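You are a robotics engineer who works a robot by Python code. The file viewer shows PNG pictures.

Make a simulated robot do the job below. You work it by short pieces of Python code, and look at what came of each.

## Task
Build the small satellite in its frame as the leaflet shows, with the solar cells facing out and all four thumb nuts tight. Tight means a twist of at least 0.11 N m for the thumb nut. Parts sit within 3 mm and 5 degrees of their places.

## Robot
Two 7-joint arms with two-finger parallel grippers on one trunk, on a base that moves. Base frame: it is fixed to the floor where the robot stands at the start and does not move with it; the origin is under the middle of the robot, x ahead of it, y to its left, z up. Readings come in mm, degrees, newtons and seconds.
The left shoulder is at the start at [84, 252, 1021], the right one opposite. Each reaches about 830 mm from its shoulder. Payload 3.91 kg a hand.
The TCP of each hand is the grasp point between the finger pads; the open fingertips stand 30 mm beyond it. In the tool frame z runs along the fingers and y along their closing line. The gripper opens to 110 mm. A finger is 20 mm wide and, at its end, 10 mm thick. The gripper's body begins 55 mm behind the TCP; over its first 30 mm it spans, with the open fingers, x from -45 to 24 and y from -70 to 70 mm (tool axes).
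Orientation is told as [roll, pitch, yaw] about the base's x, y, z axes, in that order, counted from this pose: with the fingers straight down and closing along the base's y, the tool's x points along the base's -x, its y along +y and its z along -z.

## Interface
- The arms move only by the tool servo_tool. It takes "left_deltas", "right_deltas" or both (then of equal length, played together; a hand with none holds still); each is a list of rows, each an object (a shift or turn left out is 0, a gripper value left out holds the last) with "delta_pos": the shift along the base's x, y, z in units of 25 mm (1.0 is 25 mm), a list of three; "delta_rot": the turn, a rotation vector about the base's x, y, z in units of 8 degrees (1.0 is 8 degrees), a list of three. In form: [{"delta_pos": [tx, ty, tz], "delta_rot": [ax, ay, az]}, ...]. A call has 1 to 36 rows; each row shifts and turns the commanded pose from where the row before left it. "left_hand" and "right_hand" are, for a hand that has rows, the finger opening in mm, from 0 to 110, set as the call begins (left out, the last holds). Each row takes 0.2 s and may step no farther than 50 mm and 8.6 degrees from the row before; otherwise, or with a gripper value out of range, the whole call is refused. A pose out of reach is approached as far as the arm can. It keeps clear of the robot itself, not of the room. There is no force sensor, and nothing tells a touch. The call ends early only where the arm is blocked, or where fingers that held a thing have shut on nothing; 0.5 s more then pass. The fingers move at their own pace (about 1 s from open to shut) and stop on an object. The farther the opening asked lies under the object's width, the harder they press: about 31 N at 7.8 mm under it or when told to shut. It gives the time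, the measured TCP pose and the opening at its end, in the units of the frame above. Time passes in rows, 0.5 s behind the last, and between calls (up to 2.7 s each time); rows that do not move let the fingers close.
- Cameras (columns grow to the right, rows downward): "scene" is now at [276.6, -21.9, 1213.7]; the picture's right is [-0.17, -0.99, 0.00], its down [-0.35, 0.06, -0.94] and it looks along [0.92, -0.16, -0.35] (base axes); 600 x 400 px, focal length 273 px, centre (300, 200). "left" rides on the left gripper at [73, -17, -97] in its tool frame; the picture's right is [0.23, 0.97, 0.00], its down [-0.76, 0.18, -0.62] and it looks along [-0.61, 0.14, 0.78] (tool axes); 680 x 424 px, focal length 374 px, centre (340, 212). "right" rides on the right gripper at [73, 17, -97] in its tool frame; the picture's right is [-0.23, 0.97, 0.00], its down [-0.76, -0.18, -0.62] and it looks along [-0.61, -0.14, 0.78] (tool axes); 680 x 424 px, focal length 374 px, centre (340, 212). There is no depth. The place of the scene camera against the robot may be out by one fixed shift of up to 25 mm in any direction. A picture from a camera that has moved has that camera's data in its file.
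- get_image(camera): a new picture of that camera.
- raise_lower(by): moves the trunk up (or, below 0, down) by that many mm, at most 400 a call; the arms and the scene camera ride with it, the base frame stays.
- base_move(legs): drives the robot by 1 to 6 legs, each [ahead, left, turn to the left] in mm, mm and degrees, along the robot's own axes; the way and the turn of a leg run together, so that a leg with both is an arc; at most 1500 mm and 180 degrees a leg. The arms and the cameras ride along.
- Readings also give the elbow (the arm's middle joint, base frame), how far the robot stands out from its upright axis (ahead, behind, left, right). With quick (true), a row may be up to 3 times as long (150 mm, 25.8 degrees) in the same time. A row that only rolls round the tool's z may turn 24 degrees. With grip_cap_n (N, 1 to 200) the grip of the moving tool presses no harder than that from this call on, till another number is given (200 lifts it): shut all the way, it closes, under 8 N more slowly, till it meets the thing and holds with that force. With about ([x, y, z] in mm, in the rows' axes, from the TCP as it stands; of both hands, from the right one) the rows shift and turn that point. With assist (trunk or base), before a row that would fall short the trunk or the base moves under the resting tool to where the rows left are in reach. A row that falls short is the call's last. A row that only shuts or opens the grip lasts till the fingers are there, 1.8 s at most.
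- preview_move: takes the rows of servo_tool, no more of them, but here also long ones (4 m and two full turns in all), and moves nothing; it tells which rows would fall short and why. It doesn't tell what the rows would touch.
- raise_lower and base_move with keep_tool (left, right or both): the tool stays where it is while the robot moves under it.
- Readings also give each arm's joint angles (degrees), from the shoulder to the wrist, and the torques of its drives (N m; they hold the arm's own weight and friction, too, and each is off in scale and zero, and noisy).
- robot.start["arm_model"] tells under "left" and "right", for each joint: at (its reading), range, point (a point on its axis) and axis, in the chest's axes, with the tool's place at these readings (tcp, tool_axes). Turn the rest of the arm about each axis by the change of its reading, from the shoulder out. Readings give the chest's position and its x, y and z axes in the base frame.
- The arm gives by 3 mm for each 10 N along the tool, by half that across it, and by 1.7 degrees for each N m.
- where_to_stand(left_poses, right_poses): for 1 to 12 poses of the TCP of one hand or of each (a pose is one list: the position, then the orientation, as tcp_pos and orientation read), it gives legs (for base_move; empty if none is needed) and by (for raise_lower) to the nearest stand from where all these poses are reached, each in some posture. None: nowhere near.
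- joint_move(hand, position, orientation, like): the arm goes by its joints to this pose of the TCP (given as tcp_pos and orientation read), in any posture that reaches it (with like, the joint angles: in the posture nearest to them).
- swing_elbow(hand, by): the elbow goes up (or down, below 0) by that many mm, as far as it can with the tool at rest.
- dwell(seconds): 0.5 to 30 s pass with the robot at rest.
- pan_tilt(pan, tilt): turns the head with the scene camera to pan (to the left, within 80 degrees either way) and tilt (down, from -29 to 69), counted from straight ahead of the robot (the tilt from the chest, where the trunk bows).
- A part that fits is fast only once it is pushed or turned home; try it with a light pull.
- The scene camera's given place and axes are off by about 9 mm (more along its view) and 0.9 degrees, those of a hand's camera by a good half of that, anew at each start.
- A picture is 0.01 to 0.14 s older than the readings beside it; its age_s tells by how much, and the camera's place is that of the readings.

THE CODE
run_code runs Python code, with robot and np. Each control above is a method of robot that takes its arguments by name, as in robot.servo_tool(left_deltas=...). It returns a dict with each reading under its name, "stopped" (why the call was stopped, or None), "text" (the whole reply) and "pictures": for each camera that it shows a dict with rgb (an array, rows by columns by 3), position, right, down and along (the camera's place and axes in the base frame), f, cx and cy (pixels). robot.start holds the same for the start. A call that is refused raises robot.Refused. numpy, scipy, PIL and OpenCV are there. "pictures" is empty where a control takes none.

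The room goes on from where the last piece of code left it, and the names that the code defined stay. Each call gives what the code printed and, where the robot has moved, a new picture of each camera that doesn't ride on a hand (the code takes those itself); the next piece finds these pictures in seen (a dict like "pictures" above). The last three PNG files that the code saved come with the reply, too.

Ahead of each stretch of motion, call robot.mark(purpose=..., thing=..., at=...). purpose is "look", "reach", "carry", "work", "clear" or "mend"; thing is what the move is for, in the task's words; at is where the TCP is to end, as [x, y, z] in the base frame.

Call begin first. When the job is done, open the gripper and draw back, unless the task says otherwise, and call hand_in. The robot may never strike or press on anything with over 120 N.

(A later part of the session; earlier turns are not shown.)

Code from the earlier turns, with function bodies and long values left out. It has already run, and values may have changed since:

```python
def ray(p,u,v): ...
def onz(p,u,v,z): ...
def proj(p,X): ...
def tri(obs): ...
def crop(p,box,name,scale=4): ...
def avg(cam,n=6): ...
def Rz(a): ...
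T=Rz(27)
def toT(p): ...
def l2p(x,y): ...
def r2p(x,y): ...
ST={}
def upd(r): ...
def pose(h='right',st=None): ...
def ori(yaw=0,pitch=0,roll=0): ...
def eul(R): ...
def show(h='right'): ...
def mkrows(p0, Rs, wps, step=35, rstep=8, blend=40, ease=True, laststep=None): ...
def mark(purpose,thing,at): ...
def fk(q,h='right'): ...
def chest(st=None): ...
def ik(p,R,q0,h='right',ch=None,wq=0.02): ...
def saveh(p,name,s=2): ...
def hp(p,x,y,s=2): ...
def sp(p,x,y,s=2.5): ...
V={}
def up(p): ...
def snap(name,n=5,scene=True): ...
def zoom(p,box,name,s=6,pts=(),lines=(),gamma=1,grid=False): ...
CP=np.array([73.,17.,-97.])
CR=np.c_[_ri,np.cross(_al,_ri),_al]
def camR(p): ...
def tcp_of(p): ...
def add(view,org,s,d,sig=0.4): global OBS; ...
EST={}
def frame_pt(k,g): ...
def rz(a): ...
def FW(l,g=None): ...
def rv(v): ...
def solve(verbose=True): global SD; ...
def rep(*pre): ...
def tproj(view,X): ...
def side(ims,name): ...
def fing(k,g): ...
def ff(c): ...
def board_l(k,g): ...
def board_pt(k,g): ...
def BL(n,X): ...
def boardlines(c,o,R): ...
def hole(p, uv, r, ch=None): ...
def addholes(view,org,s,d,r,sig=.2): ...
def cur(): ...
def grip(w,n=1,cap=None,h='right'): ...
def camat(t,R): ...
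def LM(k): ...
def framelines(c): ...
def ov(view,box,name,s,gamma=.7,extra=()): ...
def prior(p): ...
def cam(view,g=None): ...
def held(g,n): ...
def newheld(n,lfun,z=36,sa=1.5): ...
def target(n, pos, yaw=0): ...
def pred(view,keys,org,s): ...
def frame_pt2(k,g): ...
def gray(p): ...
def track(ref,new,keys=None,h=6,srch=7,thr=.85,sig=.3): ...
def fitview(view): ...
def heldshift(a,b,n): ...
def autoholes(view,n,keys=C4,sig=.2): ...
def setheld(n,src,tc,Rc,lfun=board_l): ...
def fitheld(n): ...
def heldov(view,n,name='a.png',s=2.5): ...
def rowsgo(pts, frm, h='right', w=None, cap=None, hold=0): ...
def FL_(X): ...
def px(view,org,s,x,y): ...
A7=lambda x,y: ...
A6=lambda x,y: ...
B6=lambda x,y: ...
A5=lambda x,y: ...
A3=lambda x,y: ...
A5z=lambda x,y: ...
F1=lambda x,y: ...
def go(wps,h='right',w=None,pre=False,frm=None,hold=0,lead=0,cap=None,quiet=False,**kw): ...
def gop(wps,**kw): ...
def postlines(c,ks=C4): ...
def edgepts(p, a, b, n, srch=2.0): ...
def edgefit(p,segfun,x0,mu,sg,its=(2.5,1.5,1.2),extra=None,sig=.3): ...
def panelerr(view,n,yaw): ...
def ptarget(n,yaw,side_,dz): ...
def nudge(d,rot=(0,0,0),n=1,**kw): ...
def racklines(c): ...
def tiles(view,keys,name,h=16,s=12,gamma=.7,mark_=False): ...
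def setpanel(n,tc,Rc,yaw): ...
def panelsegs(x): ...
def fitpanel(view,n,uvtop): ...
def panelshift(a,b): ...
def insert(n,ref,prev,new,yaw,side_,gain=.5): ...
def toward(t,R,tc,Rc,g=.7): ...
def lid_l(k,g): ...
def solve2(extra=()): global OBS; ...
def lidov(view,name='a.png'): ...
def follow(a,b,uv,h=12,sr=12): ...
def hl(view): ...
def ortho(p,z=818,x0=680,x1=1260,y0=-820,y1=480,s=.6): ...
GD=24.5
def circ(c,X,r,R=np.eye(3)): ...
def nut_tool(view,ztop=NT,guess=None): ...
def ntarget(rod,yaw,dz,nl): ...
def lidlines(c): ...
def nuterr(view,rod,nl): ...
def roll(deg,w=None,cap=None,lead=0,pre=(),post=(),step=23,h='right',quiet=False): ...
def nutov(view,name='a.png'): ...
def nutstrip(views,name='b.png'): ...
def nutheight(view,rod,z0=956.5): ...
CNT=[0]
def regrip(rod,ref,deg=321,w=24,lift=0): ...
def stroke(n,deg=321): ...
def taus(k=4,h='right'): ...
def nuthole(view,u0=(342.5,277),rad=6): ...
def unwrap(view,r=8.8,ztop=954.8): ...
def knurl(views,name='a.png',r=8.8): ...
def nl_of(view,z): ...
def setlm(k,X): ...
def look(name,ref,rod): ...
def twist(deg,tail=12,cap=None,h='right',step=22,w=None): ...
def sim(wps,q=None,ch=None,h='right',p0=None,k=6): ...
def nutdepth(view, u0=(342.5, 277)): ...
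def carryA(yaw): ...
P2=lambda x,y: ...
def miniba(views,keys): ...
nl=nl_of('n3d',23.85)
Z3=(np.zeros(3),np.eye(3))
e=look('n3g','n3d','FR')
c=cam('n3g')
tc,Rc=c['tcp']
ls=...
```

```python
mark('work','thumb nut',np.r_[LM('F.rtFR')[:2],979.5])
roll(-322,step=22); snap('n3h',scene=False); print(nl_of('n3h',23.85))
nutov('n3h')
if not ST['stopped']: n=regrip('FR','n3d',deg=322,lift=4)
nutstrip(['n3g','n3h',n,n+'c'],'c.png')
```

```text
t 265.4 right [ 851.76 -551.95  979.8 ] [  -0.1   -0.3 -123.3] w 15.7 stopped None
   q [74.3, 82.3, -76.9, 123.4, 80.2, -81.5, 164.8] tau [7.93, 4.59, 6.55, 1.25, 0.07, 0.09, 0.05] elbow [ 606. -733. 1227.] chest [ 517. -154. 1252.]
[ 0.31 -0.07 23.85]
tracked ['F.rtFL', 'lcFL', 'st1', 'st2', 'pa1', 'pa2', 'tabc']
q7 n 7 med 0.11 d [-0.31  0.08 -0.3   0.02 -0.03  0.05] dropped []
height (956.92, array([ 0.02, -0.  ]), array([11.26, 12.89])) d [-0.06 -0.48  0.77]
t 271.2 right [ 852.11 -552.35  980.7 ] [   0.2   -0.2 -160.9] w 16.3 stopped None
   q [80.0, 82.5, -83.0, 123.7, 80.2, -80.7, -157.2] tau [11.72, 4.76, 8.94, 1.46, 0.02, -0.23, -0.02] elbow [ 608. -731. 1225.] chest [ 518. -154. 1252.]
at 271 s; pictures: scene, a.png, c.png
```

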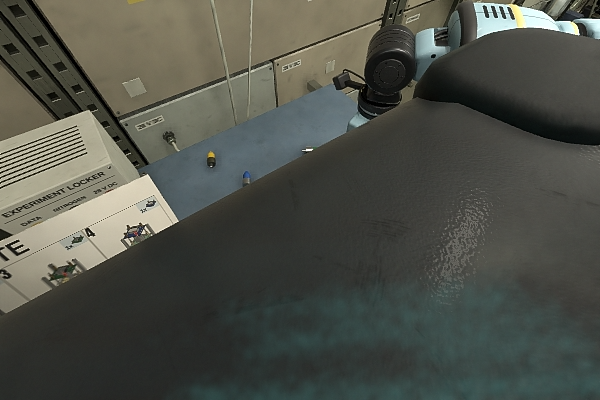

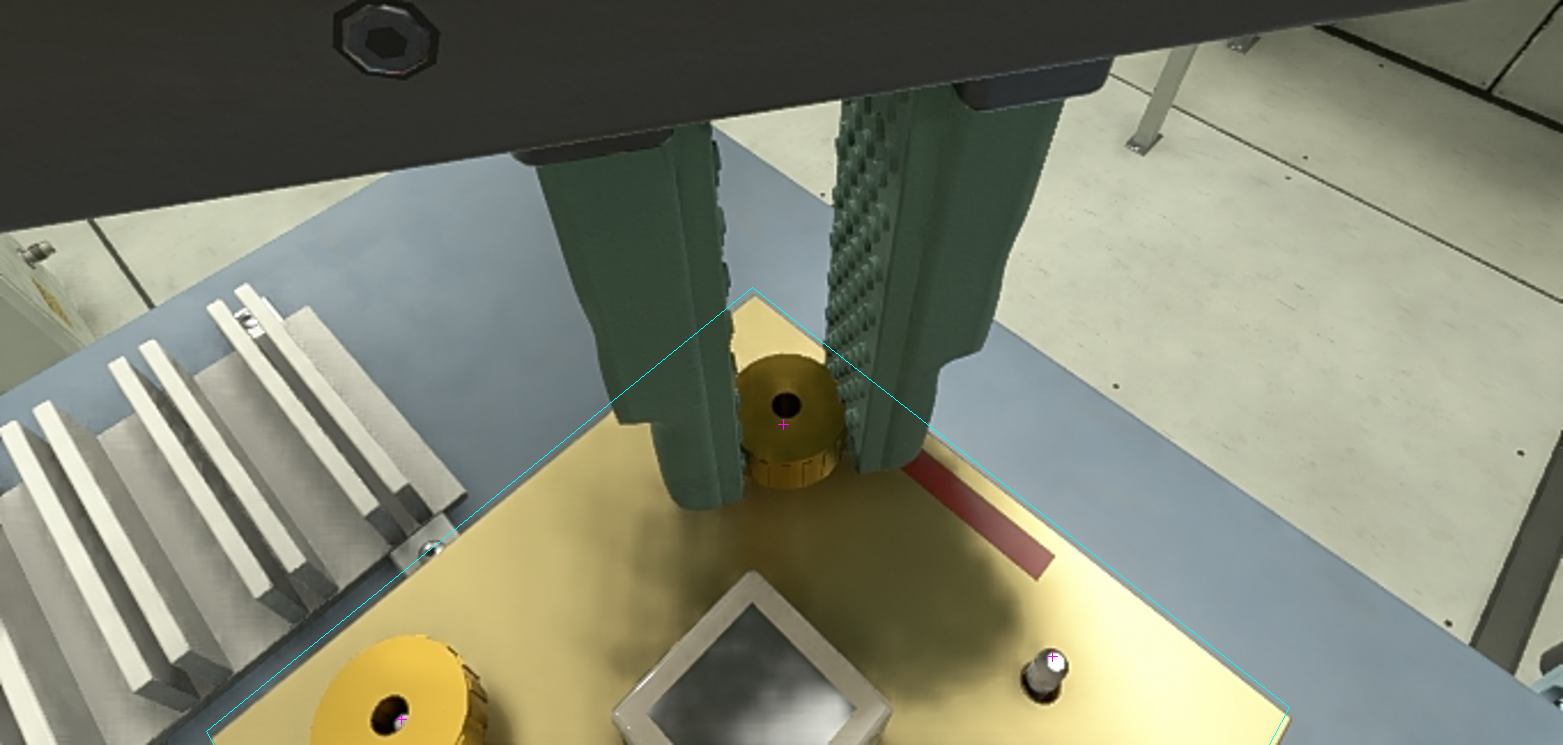

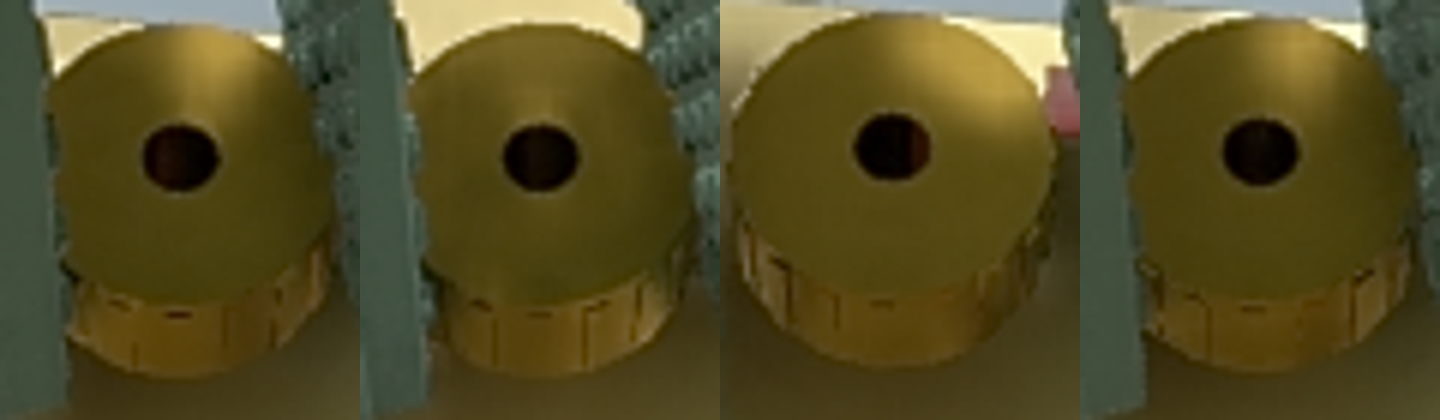

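```python
def regrip2(rod,ref,deg=322,w=24,lift=0,drop=.3):
    CNT[0]+=1;n='q%d'%CNT[0]
    roll(deg,w=w,lead=1,pre=[(0,0,lift)],post=[(0,0,-lift-drop)],quiet=True)
    assert not ST['stopped']
    snap(n,scene=False);track(ref,n,h=6);tc,Rc=fitview(n);hh=nutheight(n,rod)
    d=np.r_[LM('F.rt'+rod)[:2],hh[0]+GD-.2]-tc;print('height',hh,'d',d,'tc',tc)
    d[:2]*=.5; d[2]=min(d[2],0)
    rowsgo([(d,None)],Z3,w=0,hold=1)
    snap(n+'c',scene=False);return n
roll(-322,step=22,pre=[(0,0,-.8)]); assert not ST['stopped']
n=regrip2('FR','n3d',lift=4.5,drop=-.3)
roll(-322,step=22); assert not ST['stopped']
n=regrip2('FR','n3d',lift=5,drop=.4)
nutstrip([n,n+'c'],'c.png')
```

```text
t 275.0 right [ 852.38 -552.49  980.3 ] [  -0.3   -0.2 -123. ] w 15.6 stopped None
   q [74.7, 82.3, -77.4, 123.5, 80.2, -81.3, 164.6] tau [10.11, 5.77, 8.34, 1.23, -0.07, 0.11, -0.03] elbow [ 606. -731. 1222.] chest [ 518. -154. 1252.]
tracked ['F.rtFL', 'lcFL', 'st1', 'st2', 'pa1', 'pa2', 'tabc']
q8 n 7 med 0.09 d [ 0.05  0.53  0.15  0.01 -0.03  0.03] dropped []
height (956.2, array([-0.04,  0.  ]), array([11.38, 12.42])) d [ 0.45  0.03 -0.02] tc [ 851.35 -552.44  980.52]
t 280.7 right [ 852.06 -552.67  980.8 ] [   0.1   -0.  -161.1] w 16.1 stopped None
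   q [82.0, 82.7, -85.1, 123.8, 80.4, -80.3, -157.0] tau [9.23, 4.19, 7.27, 1.05, -0.24, 0.12, 0.0] elbow [ 608. -732. 1228.] chest [ 518. -154. 1252.]
t 284.3 right [ 851.26 -553.15  980.5 ] [  -0.2    0.  -123.1] w 15.5 stopped None
   q [77.9, 82.5, -80.9, 123.4, 80.4, -80.7, 164.6] tau [10.7, 4.68, 8.93, 0.39, -0.66, 0.07, 0.01] elbow [ 608. -731. 1223.] chest [ 517. -154. 1252.]
tracked ['F.rtFL', 'lcFL', 'st1', 'st2', 'pa1', 'pa2', 'tabc']
q9 n 7 med 0.05 d [ 0.47  0.08 -0.31 -0.   -0.01 -0.02] dropped []
height (955.62, array([-0., -0.]), array([11.53, 12.63])) d [-0.4   0.72 -0.17] tc [ 852.2  -553.13  980.09]
t 289.5 right [ 851.3  -553.06  980.7 ] [   0.    -0.3 -161. ] w 16.0 stopped None
   q [82.5, 82.5, -85.6, 123.5, 80.7, -80.5, -157.3] tau [9.35, 3.61, 7.16, 0.98, -0.1, -0.03, 0.02] elbow [ 610. -734. 1228.] chest [ 518. -154. 1252.]
at 290 s; pictures: scene, c.png
```

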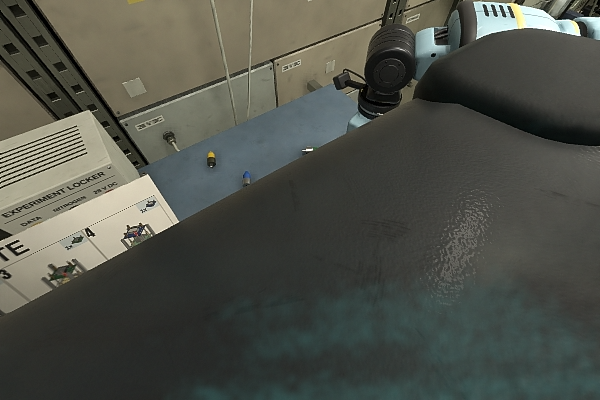

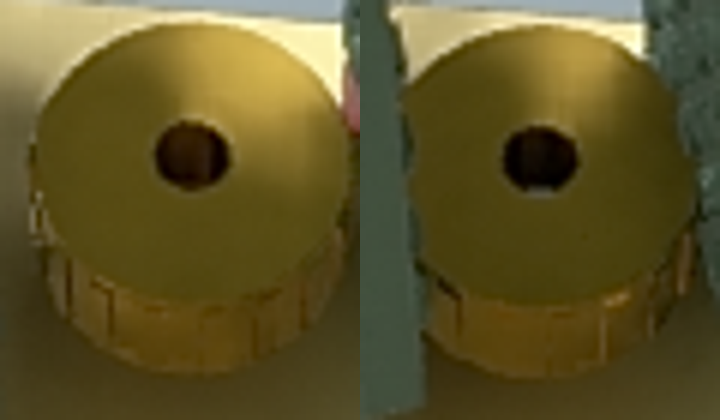

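```python
t4=twist(322,tail=6); assert not ST['stopped']
if t4<.16:
    n=regrip2('FR','n3d',lift=5.5,drop=.4)
    twist(195,tail=12); snap(n+'e',scene=False); knurl([n+'c',n+'e'])
```

```text
t 293.8 right [ 851.3  -553.06  980.1 ] [  -0.3   -0.2 -122.8] w 15.7 stopped None
   q [77.3, 82.3, -80.3, 123.5, 80.3, -81.0, 164.4] tau [10.57, 4.87, 7.9, 1.22, -0.06, 0.01, -0.06] elbow [ 606. -734. 1224.] chest [ 518. -154. 1252.]
tracked ['F.rtFL', 'lcFL', 'st1', 'st2', 'pa1', 'pa2', 'tabc']
q10 n 7 med 0.08 d [ 0.56  0.19 -0.6   0.03 -0.04 -0.02] dropped []
height (955.05, array([ 0.11, -0.  ]), array([11.3 , 12.44])) d [ 0.7  -0.37 -0.19] tc [ 851.1  -552.05  979.54]
t 299.6 right [ 850.41 -552.39  980.2 ] [   0.1   -0.2 -161.1] w 16.0 stopped None
   q [79.3, 82.6, -82.2, 123.8, 80.3, -80.7, -157.1] tau [9.28, 4.32, 7.14, 1.11, 0.01, 0.06, -0.02] elbow [ 607. -730. 1227.] chest [ 519. -154. 1252.]
t 303.2 right [ 852.15 -552.71  978.9 ] [ 0.  -0.3  4.2] w 16.0 stopped None
   q [80.6, 82.8, -83.8, 123.9, 80.1, -80.0, 37.7] tau [10.03, 3.88, 7.95, 1.13, -0.07, -0.08, 0.04] elbow [ 607. -732. 1228.] chest [ 518. -154. 1252.]
q10c 5.7
q10e 170.9
at 303 s; pictures: scene, a.png
```

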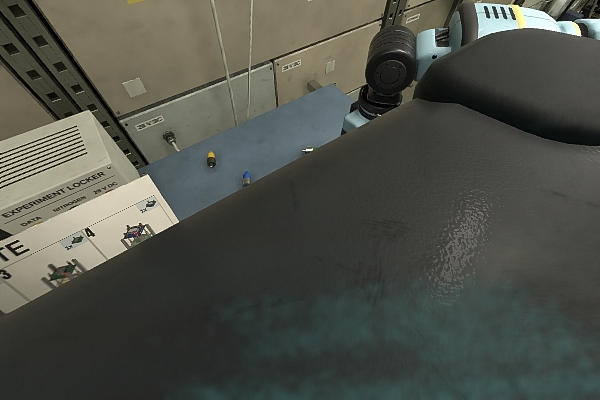

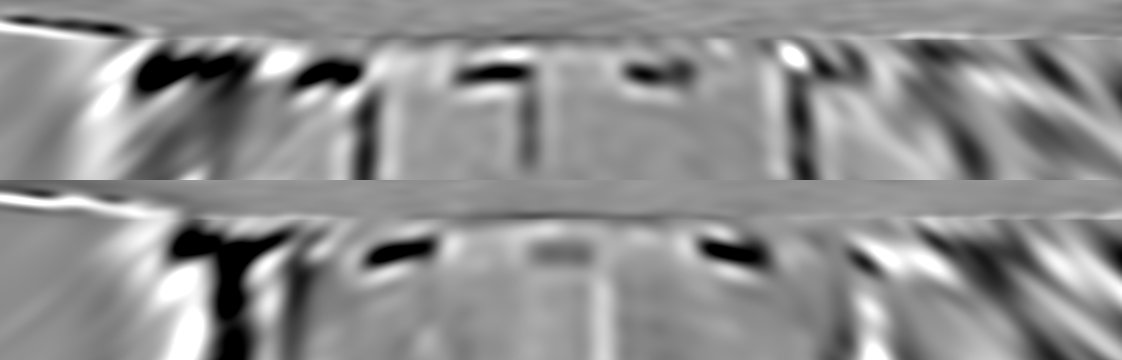

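```python
twist(27,tail=12,step=8); snap(n+'f',scene=False); knurl([n+'c',n+'e',n+'f'])
```

```text
t 305.0 right [ 852.38 -552.94  979.1 ] [  0.   -0.2 -22.7] w 15.7 stopped None
   q [79.1, 82.7, -82.2, 123.8, 80.1, -80.3, 64.4] tau [9.77, 4.18, 8.13, 1.0, -0.02, -0.04, 0.23] elbow [ 605. -728. 1227.] chest [ 518. -154. 1252.]
q10c 5.7
q10e 170.9
q10f 144.0
at 305 s; pictures: scene, a.png
```

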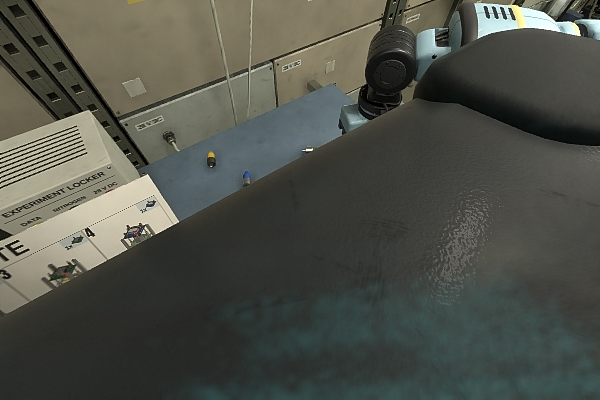

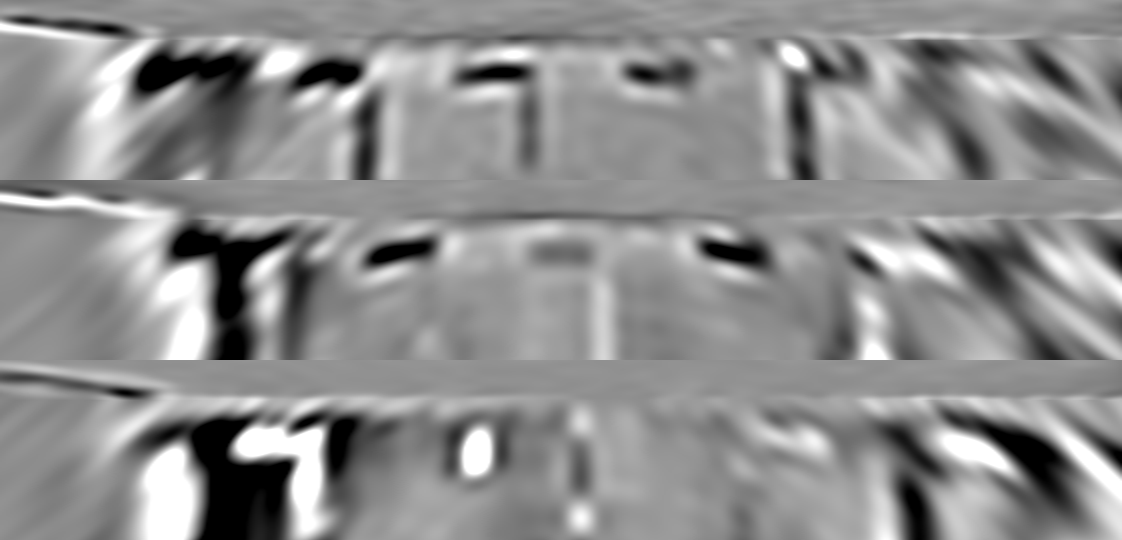

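```python
taus(2)
zoom(V[n+'f'],(240,180,460,360),'a.png',5,gamma=.8);
```

```text
tau7 [0.14, 0.07] mean 0.105 w 15.7 t 306.0
at 306 s; pictures: scene, a.png
```

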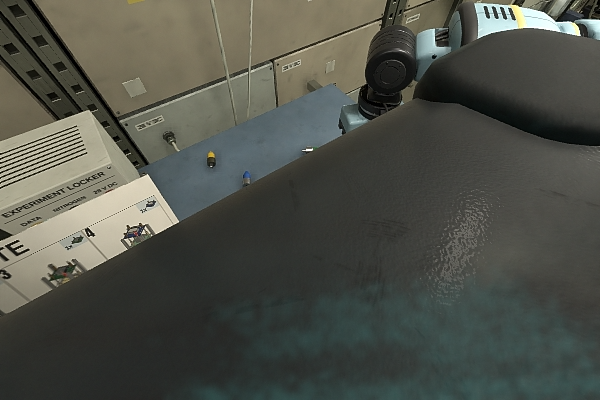

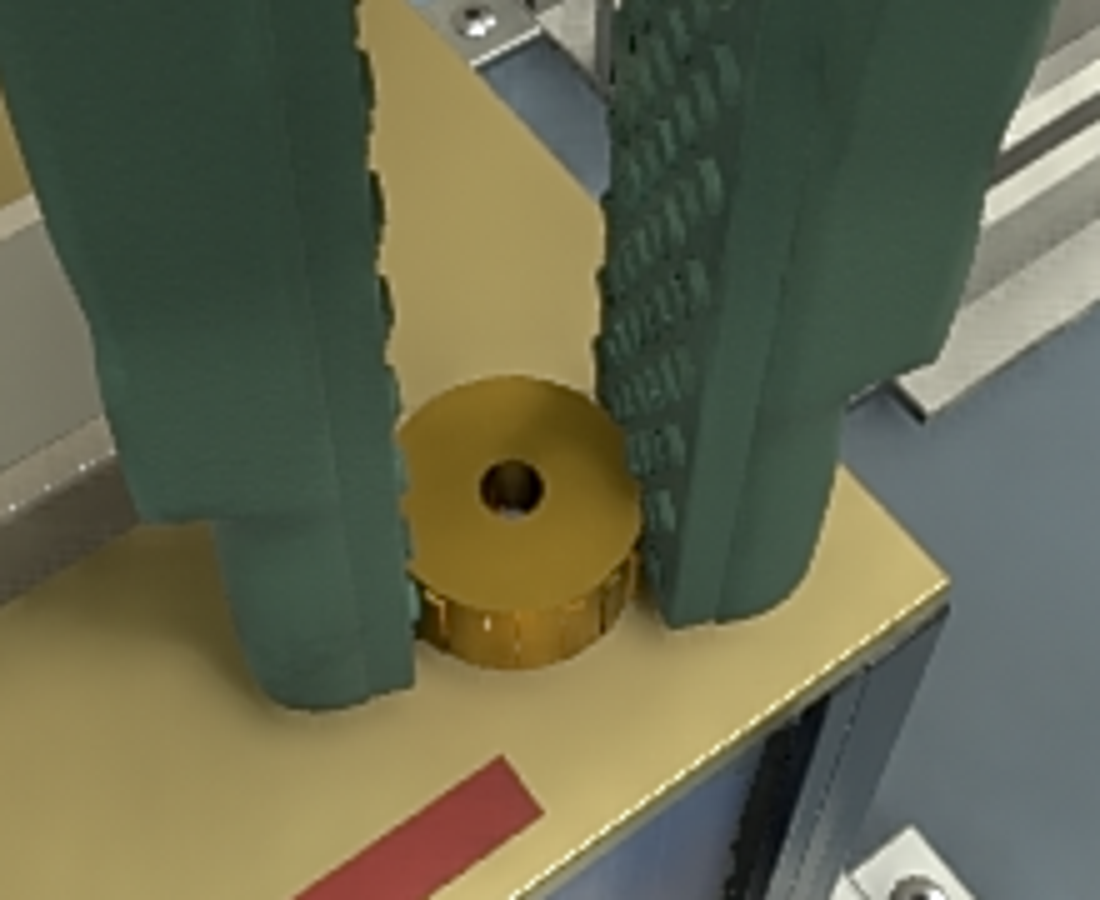

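```python
B=np.array([560,-154,500.])
for k in V:
    if k.startswith('s_'): continue
    c=cam(k)
    if (B-c['position'])@c['along']>0:
        u=proj(c,B)
        if 0<u[0]<680 and (170-u[0]*.16)<u[1]<424: print(k,u.round(0),np.round(c['position']),end=' | ')
zoom(V['n3d'],(440,90,680,300),'a.png',5,gamma=.7)
zoom(V['n1e'],(400,90,680,300),'b.png',5,gamma=.7)
print(ST['text'])
```

```text
p2d [105. 275.] [ 914. -602. 1137.] | p2e [107. 275.] [ 916. -603. 1132.] | p2f [106. 273.] [ 916. -603. 1127.] | p2h [ 80. 248.] [ 916. -602. 1038.] | p3d [152. 238.] [ 820. -585. 1143.] | p3e [151. 238.] [ 823. -586. 1140.] | p3f [151. 238.] [ 822. -585. 1139.] | p3g [149. 237.] [ 822. -585. 1134.] | p3h [129. 211.] [ 821. -584. 1044.] | p4a [ 69. 188.] [ 979. -778. 1052.] | p4b [ 52. 174.] [ 977. -778. 1017.] | n1b [285. 126.] [1054. -468.  956.] | n1e [587. 280.] [ 976. -481. 1078.] | n1f [588. 279.] [ 975. -483. 1076.] | n1g [589. 278.] [ 975. -483. 1072.] | n1h [590. 277.] [ 974. -483. 1070.] | n1k [591. 277.] [ 974. -483. 1069.] | n1l [591. 277.] [ 974. -482. 1069.] | q1 [592. 277.] [ 973. -482. 1069.] | q1c [591. 278.] [ 974. -483. 1068.] | q2 [592. 278.] [ 975. -482. 1067.] | q2c [592. 278.] [ 975. -482. 1067.] | q3 [592. 277.] [ 975. -482. 1067.] | q3c [592. 278.] [ 974. -484. 1067.] | q3e [168. 225.] [ 917. -561. 1066.] | n2d [575. 242.] [ 976. -553. 1078.] | n2e [575. 242.] [ 975. -554. 1077.] | n2f [576. 241.] [ 976. -554. 1074.] | n2g [577. 240.] [ 975. -554. 1070.] | q4 [579. 241.] [ 976. -553. 1069.] | q4c [581. 241.] [ 975. -554. 1068.] | q5 [580. 241.] [ 975. -553. 1069.] | q5c [580. 241.] [ 975. -553. 1068.] | q6 [581. 241.] [ 976. -554. 1068.] | q6c [579. 240.] [ 975. -553. 1068.] | n2m [133. 227.] [ 908. -621. 1067.] | n3d [590. 282.] [ 913. -546. 1078.] | n3e [590.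 281.] [ 914. -546. 1075.] | n3f [591. 280.] [ 914. -547. 1072.] | n3g [593. 280.] [ 914. -546. 1069.] | q7 [595. 278.] [ 914. -545. 1068.] | q7c [595. 279.] [ 914. -546. 1068.] | q8 [593. 277.] [ 913. -546. 1069.] | q8c [593. 277.] [ 913. -547. 1068.] | q9 [594. 280.] [ 915. -547. 1068.] | q9c [593. 280.] [ 914. -546. 1068.] | q10 [593. 278.] [ 913. -546. 1067.] | q10c [594. 279.] [ 912. -546. 1067.] | t: 306.0
left_tcp_pos: [741.3, 529.0, 1360.2]
left_orientation: [-10.1, -14.9, 27.2]
left_width: 110.0
left_joint angles: [117.9, 54.8, -56.5, 105.5, -71.0, 115.2, -121.7]
left_joint torques: [13.43, -3.91, 6.37, -2.31, 0.03, -0.45, -0.01]
left_elbow: [492.3, 654.1, 1330.8]
right_tcp_pos: [1010.5, -105.7, 979.1]
right_orientation: [0.0, -0.2, 4.2]
right_width: 15.7
right_joint angles: [79.1, 82.7, -82.2, 123.8, 80.1, -80.3, 64.6]
right_joint torques: [10.25, 4.79, 7.96, 1.01, -0.01, 0.01, 0.07]
right_elbow: [871.1, -377.7, 1225.5]
trunk travel left (down, up): [-501.0, 13.0]
robot x, y, heading: [534.8, 100.2, 27.2]
stands out: [408.0, 280.0, 588.0, 647.0]
chest position: [531.6, 98.4, 1252.3]
chest axes: [[0.8758, 0.4471, -0.1818], [-0.4547, 0.8907, 0.0001], [0.162, 0.0826, 0.9833]]
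head pan, tilt: [-35.0, 57.9]
at 306 s; pictures: a.png, b.png
```

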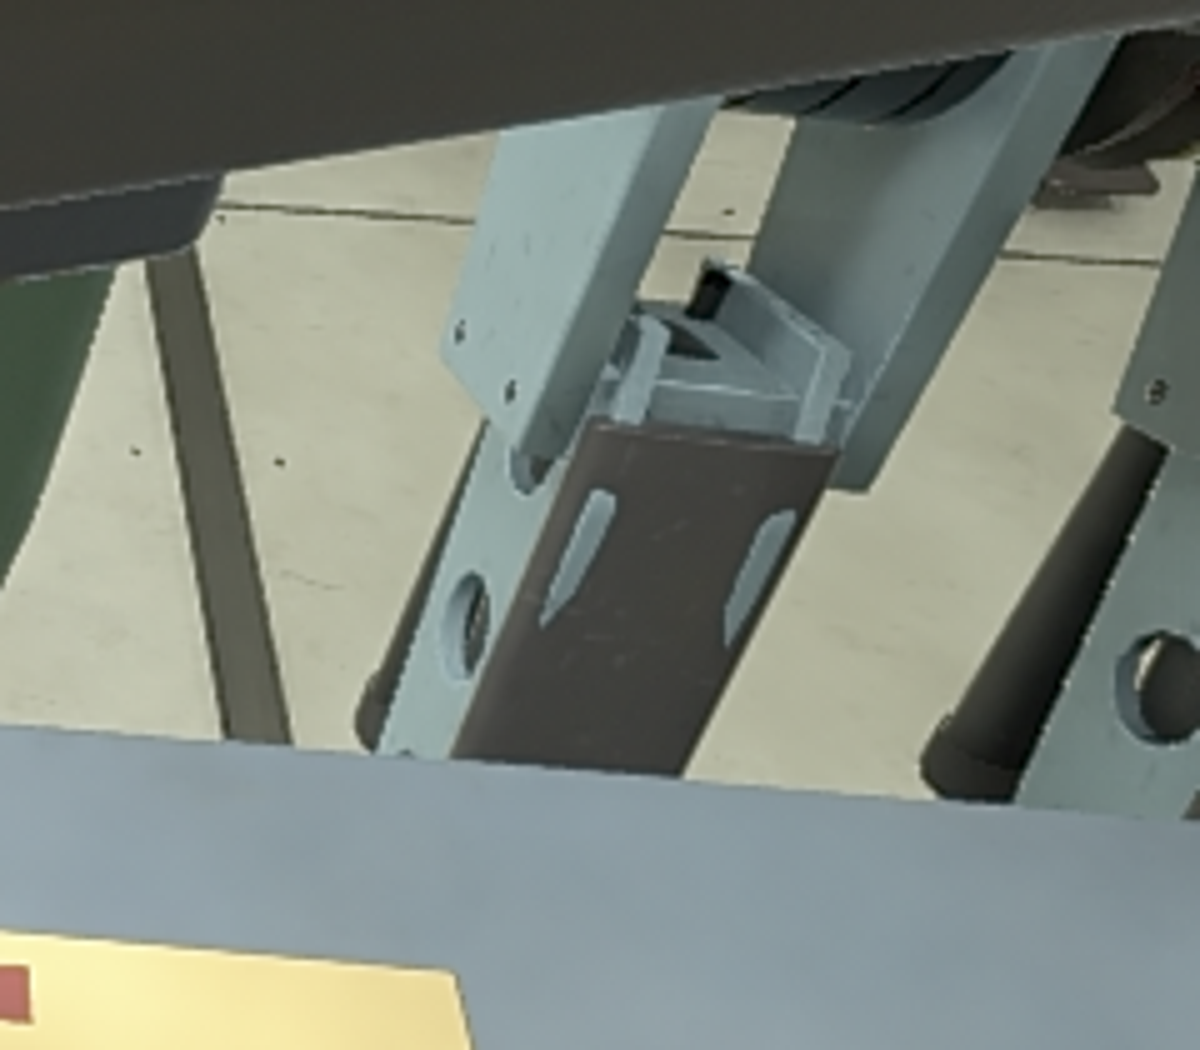

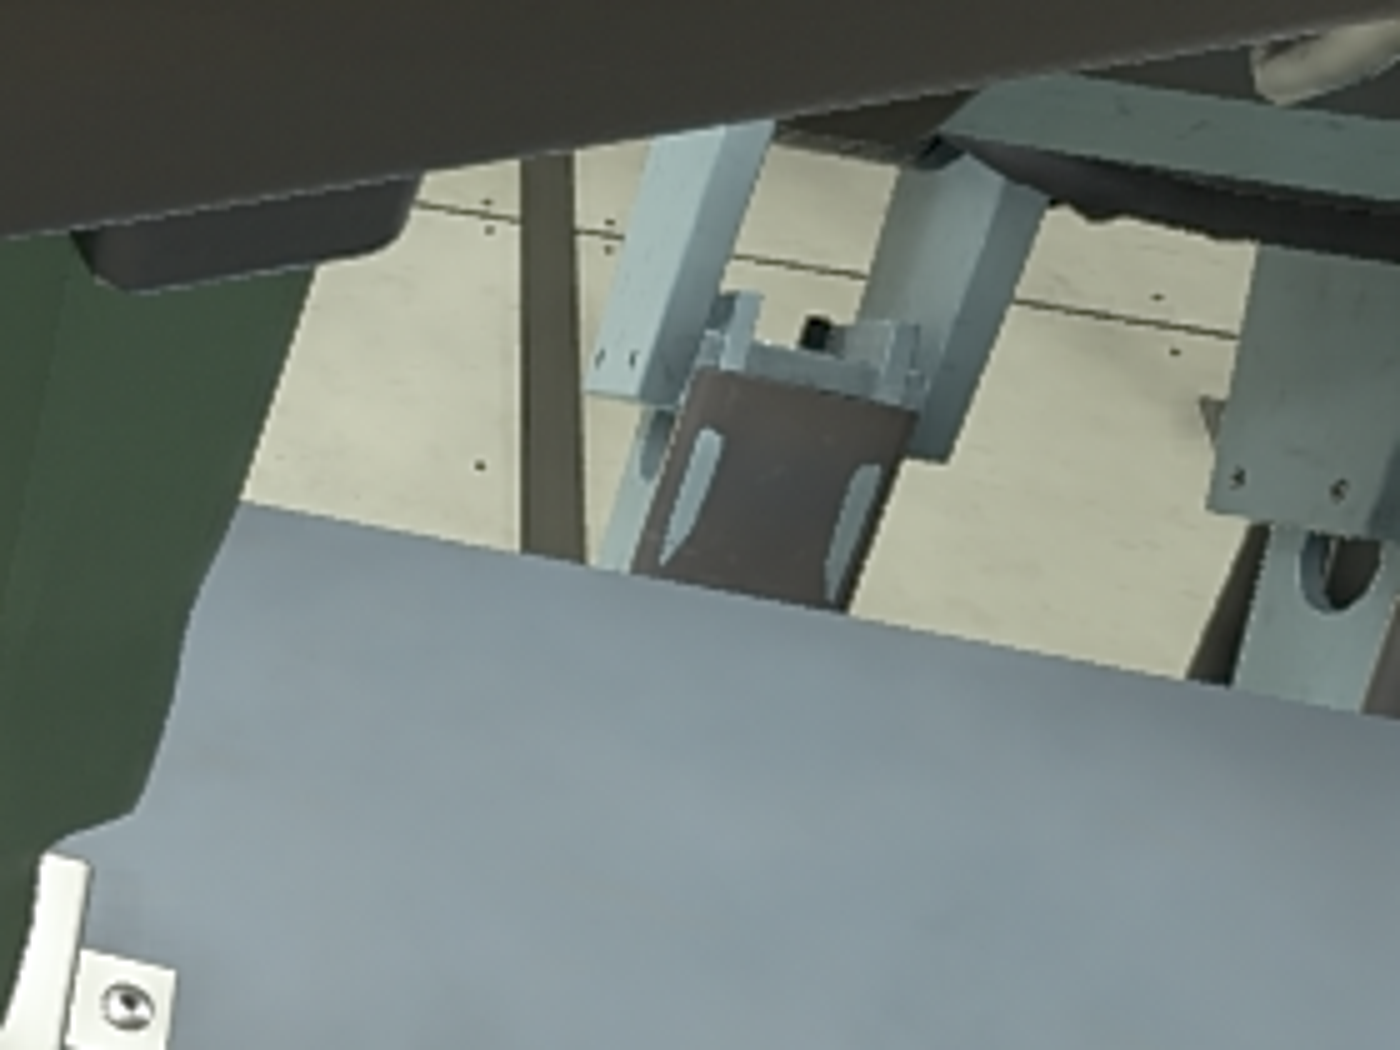

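```python
snap('n3y')
def armpts(st,h='right'):
    cp=T.T@np.array(st['chest position']); cR=T.T@np.array(st['chest axes']).T
    a,b_,P_=fk(np.array(st[h+'_joint angles'],float),h); return cp+np.array(P_)@cR.T, cp+cR@a, cR@b_
def sph(c,X,r):
    d=X-c['position'];d/=np.linalg.norm(d); u=np.cross(d,[0,0,1]);u/=np.linalg.norm(u);v_=np.cross(d,u); return circ(c,X,r,np.c_[u,v_,d])
for k,nm in [('n3y','a.png'),('n2a','b.png'),('n1a','c.png')]:
    c=V['s_'+k]; P_,a,R_=armpts(V[k]['st']); print(k,P_.round(0).tolist(),a)
    zoom(c,(240,0,600,240),nm,4,gamma=.6,pts=proj(c,np.r_[P_[3:],[a]]),lines=[sph(c,P_[5],50),sph(c,P_[5]+(P_[4]-P_[5])*.7,50)])
```

```text
n3y [[538.0, -336.0, 1249.0], [538.0, -406.0, 1249.0], [550.0, -505.0, 1244.0], [607.0, -732.0, 1226.0], [698.0, -690.0, 1205.0], [852.0, -553.0, 1170.0], [852.0, -553.0, 1115.0]] [ 852.26 -552.79  980.04]
n2a [[591.0, -335.0, 1112.0], [591.0, -405.0, 1112.0], [555.0, -498.0, 1112.0], [497.0, -726.0, 1107.0], [598.0, -727.0, 1088.0], [796.0, -668.0, 1057.0], [796.0, -668.0, 1002.0]] [ 795.54 -667.93  867.03]
n1a [[592.0, -335.0, 1114.0], [592.0, -405.0, 1114.0], [630.0, -496.0, 1107.0], [748.0, -699.0, 1093.0], [845.0, -666.0, 1099.0], [1014.0, -543.0, 1115.0], [1013.0, -513.0, 1069.0]] [1009.86 -439.45  956.27]
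at 306 s; pictures: a.png, b.png, c.png
```

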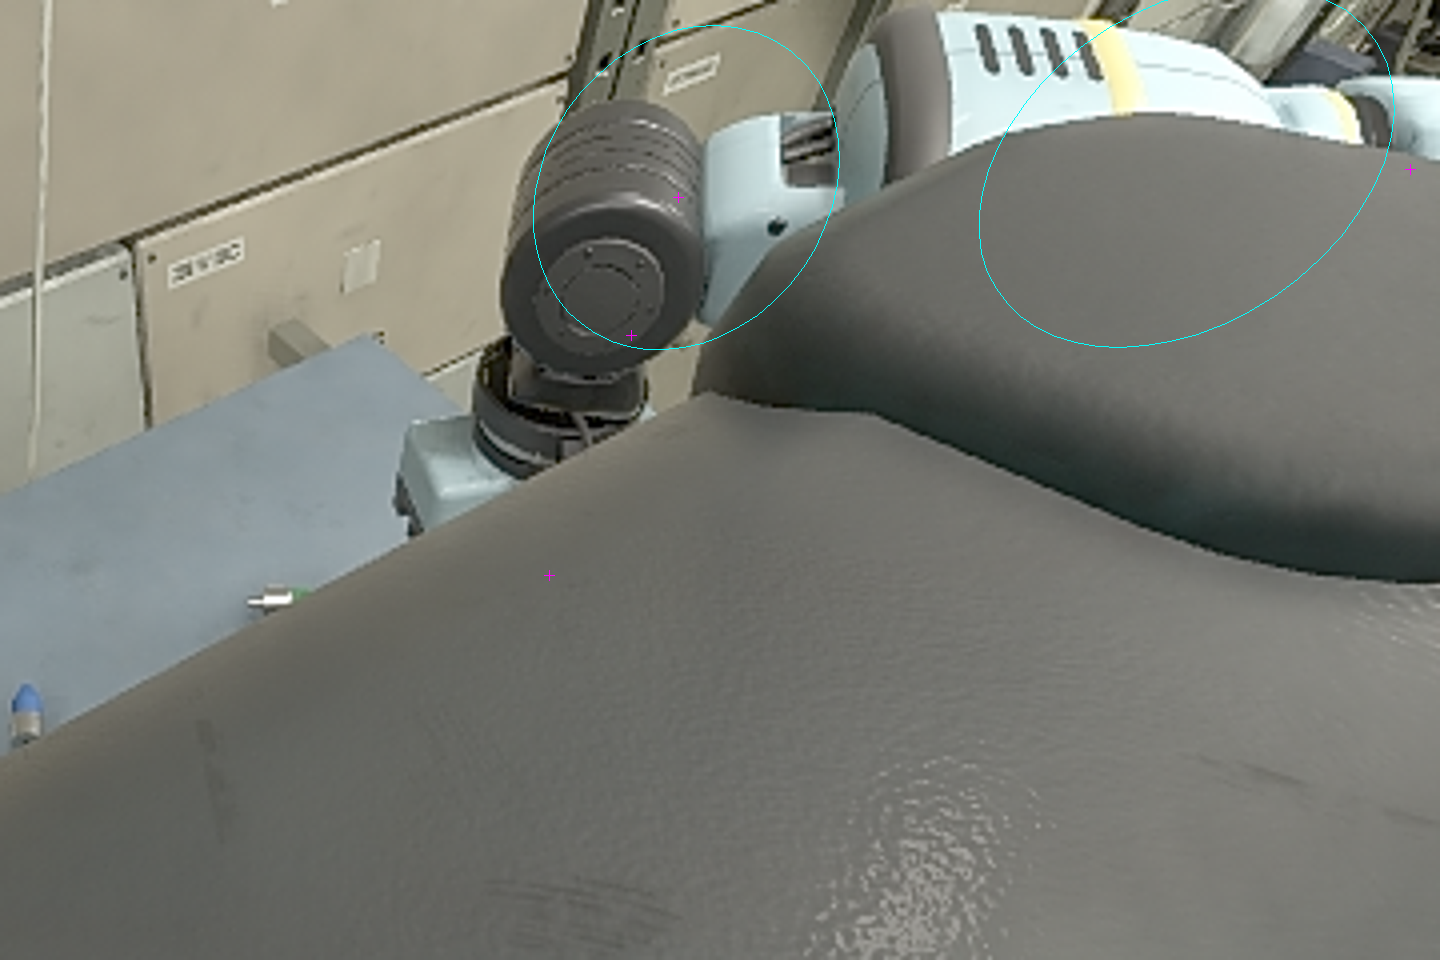

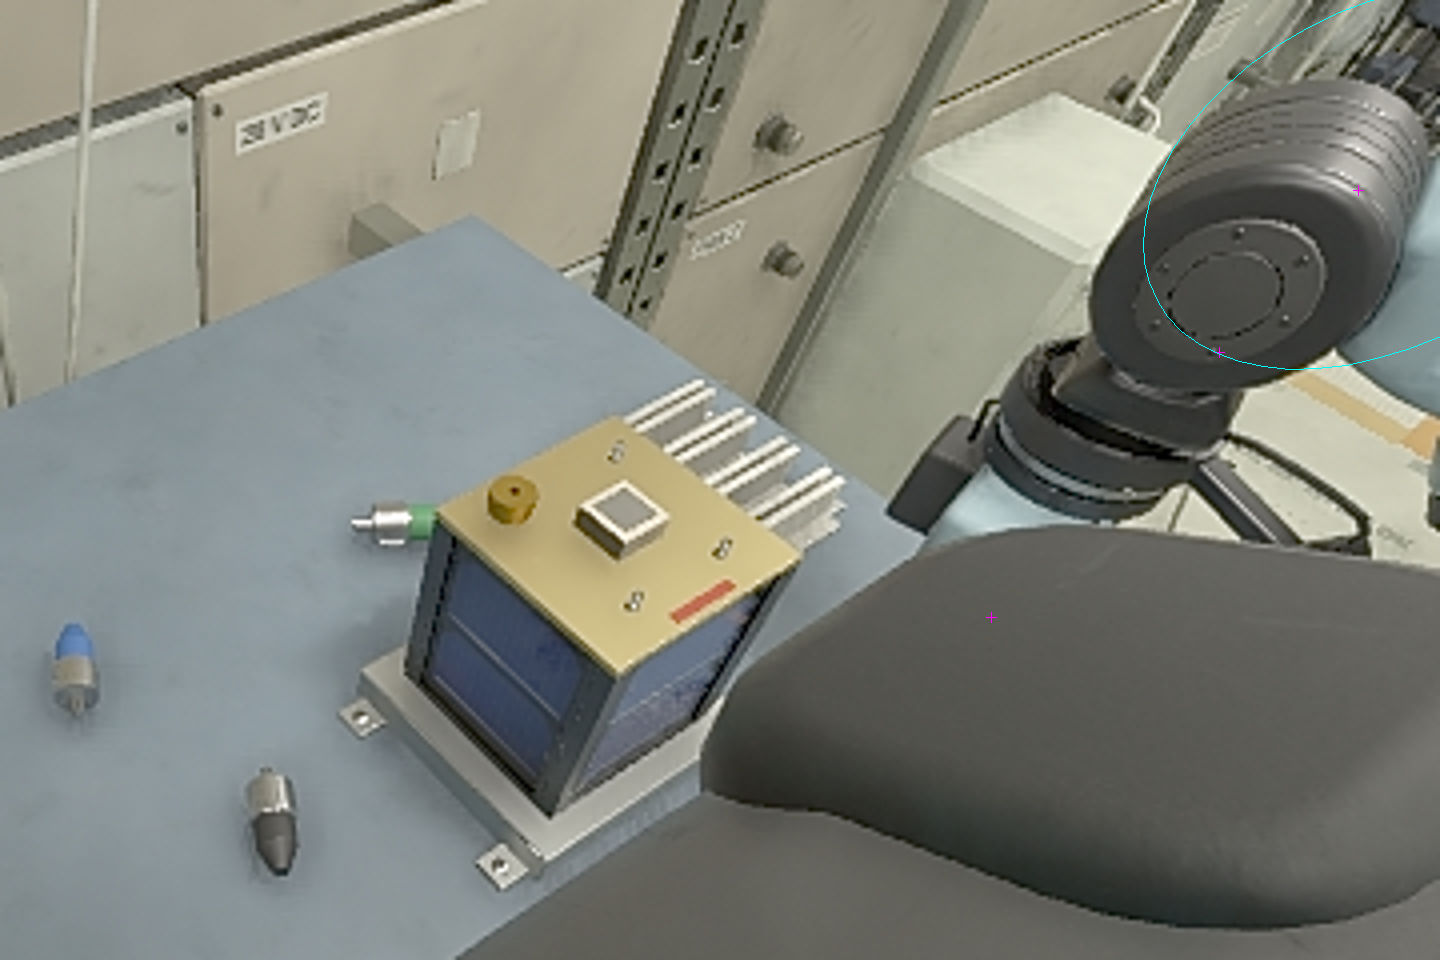

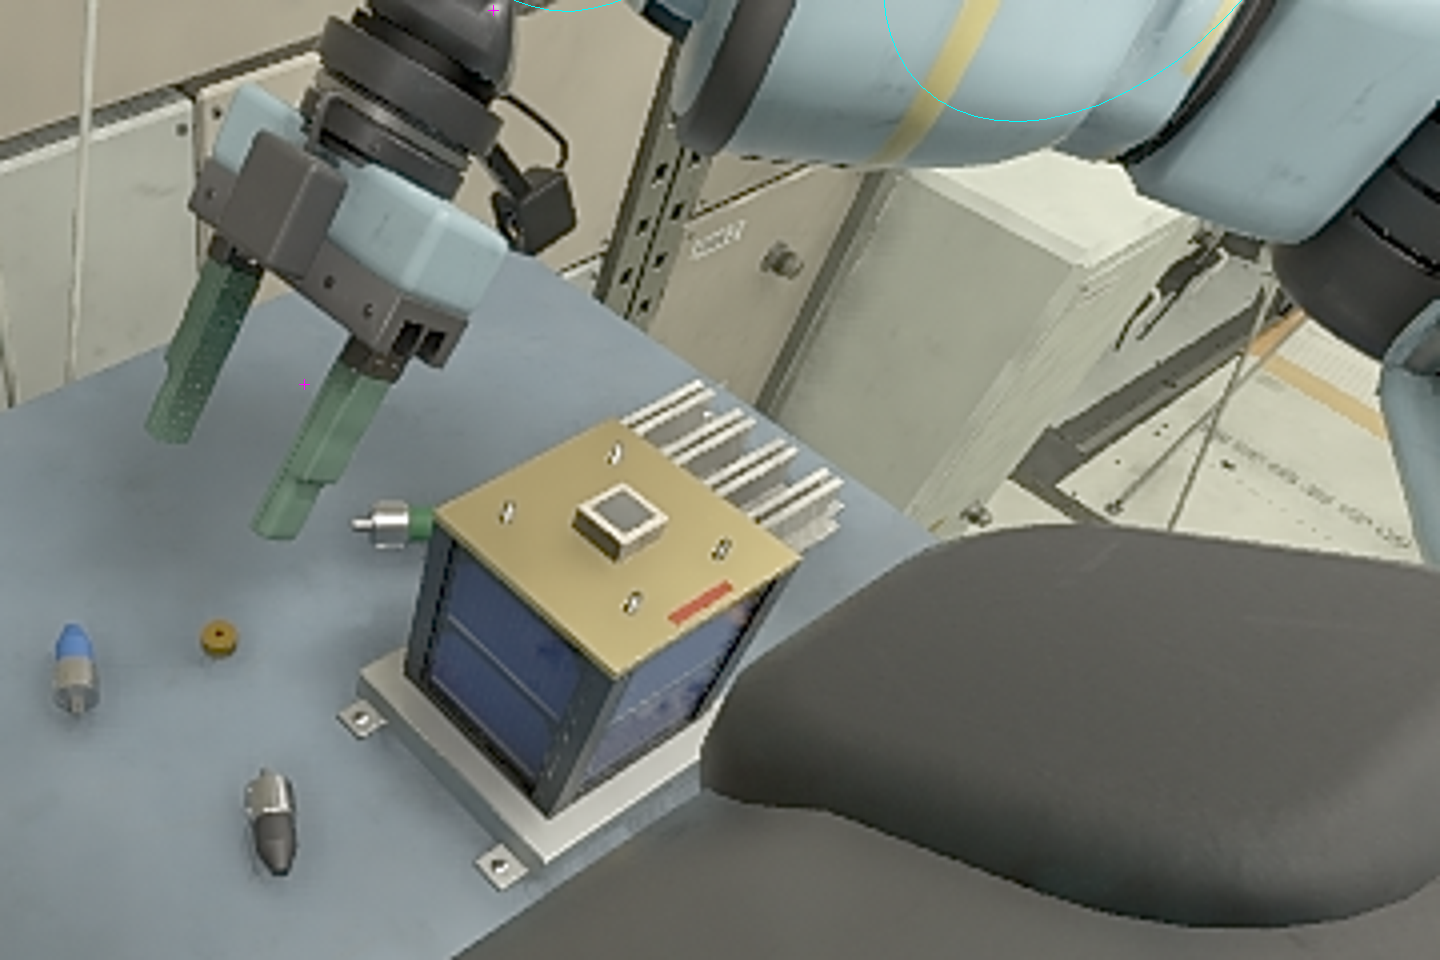

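```python
print(eul(V['n1a']['tcp'][1]))
def camat(t,R):
    g=EST; Rc=R@rv([g['c3'],g['c4'],g['c5']])@CR
    return {'position':t+R@(CP+[g['c0'],g['c1'],g['c2']]),'right':Rc[:,0],'down':Rc[:,1],'along':Rc[:,2],'f':374*(1+g['f']),'cx':340.,'cy':212.}
tp=np.array([[1029,70,831],[940,-183,1085],[1065,-134,1020],[600,-330,850],[620,-154,850],[600,20,850],[450,-330,850],[620,-154,1000]],float)
for t_,R_ in [([900,-450,1100],ori(115,-25)),([900,-470,1110],ori(125,-25)),([920,-430,1120],ori(130,-20))]:
    c=camat(np.array(t_,float),R_); print(c['position'].round(0),proj(c,tp).round(0).tolist())
    pp,Rp=pose(); w_=[(pp+[0,0,25],None),(np.array([870,-520,1060.]),ori(45,-10)),(np.array(t_,float),R_)]; sim(w_)
s=toT(robot.start['pictures']['scene']); zoom(s,(0,0,600,400),'a.png',2.4,gamma=.8);
```

```text
[  0.2 -33.2  92. ]
[ 926. -539. 1154.] [[497.0, 217.0], [454.0, 97.0], [581.0, 147.0], [115.0, 370.0], [217.0, 272.0], [255.0, 216.0], [9.0, 354.0], [188.0, 176.0]]
[ 81.  83. -80. 125.  83. -84.  64.] 0.0 [ 604. -733. 1231.]
[ 86.  84. -76. 127.  89. -81.  -1.] 0.0 [ 603. -733. 1240.]
[ 88.  68. -71. 111. 112. -91. -71.] 0.0 [ 688. -704. 1226.]
[ 941. -554. 1164.] [[558.0, 227.0], [511.0, 104.0], [650.0, 161.0], [181.0, 331.0], [273.0, 255.0], [312.0, 206.0], [99.0, 307.0], [253.0, 165.0]]
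[ 81.  83. -80. 125.  83. -84.  64.] 0.0 [ 604. -733. 1231.]
[ 86.  84. -76. 127.  89. -81.  -1.] 0.0 [ 603. -733. 1240.]
[ 89.  67. -70. 107. 114. -98. -82.] 0.0 [ 691. -702. 1229.]
[ 965. -506. 1182.] [[568.0, 227.0], [511.0, 108.0], [667.0, 177.0], [167.0, 315.0], [267.0, 239.0], [314.0, 187.0], [94.0, 282.0], [246.0, 149.0]]
[ 81.  83. -80. 125.  83. -84.  64.] 0.0 [ 604. -733. 1231.]
[ 86.  84. -76. 127.  89. -81.  -1.] 0.0 [ 603. -733. 1240.]
[  92.   59.  -70.  106.  109. -100.  -80.] 0.0 [ 734. -676. 1230.]
at 306 s; pictures: a.png
```

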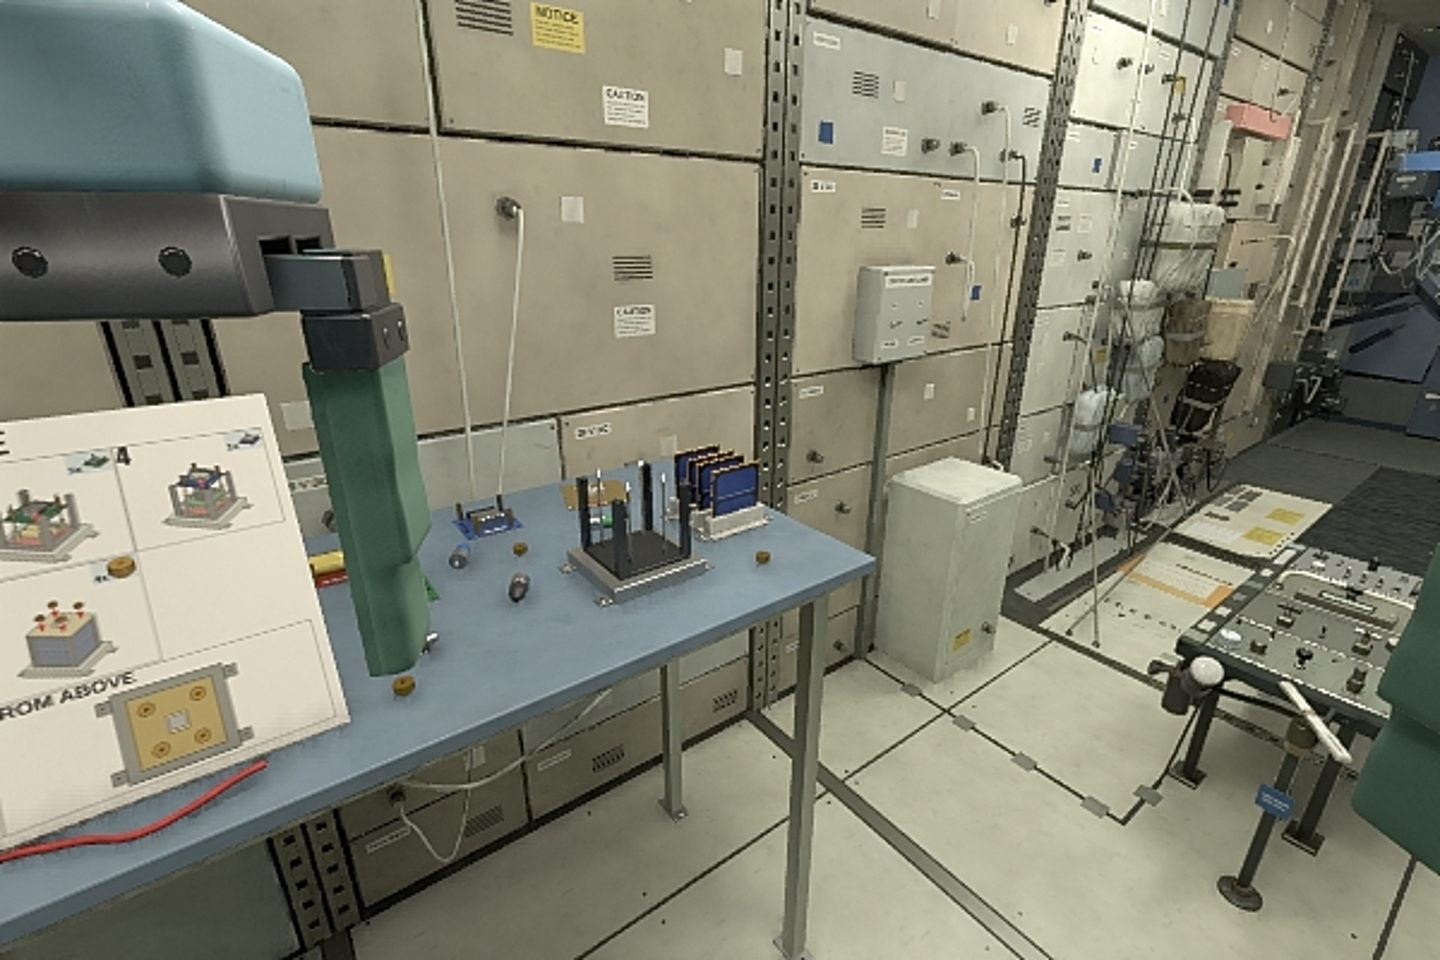

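```python
def boxl(c,x0,x1,y0,y1,z):
    return [proj(c,np.array([[x0,y0,z],[x1,y0,z],[x1,y1,z],[x0,y1,z],[x0,y0,z]],float))]
for k,nm,bx in [('p2d','a.png',(0,150,300,400)),('p3d','b.png',(0,130,300,380)),('n3d','c.png',(420,80,680,300))]:
    c=cam(k); zoom(V[k],bx,nm,4,gamma=.7,lines=boxl(c,422,622,-334,26,800)+boxl(c,422,622,-334,26,600))
```

```text
at 306 s; pictures: a.png, b.png, c.png
```

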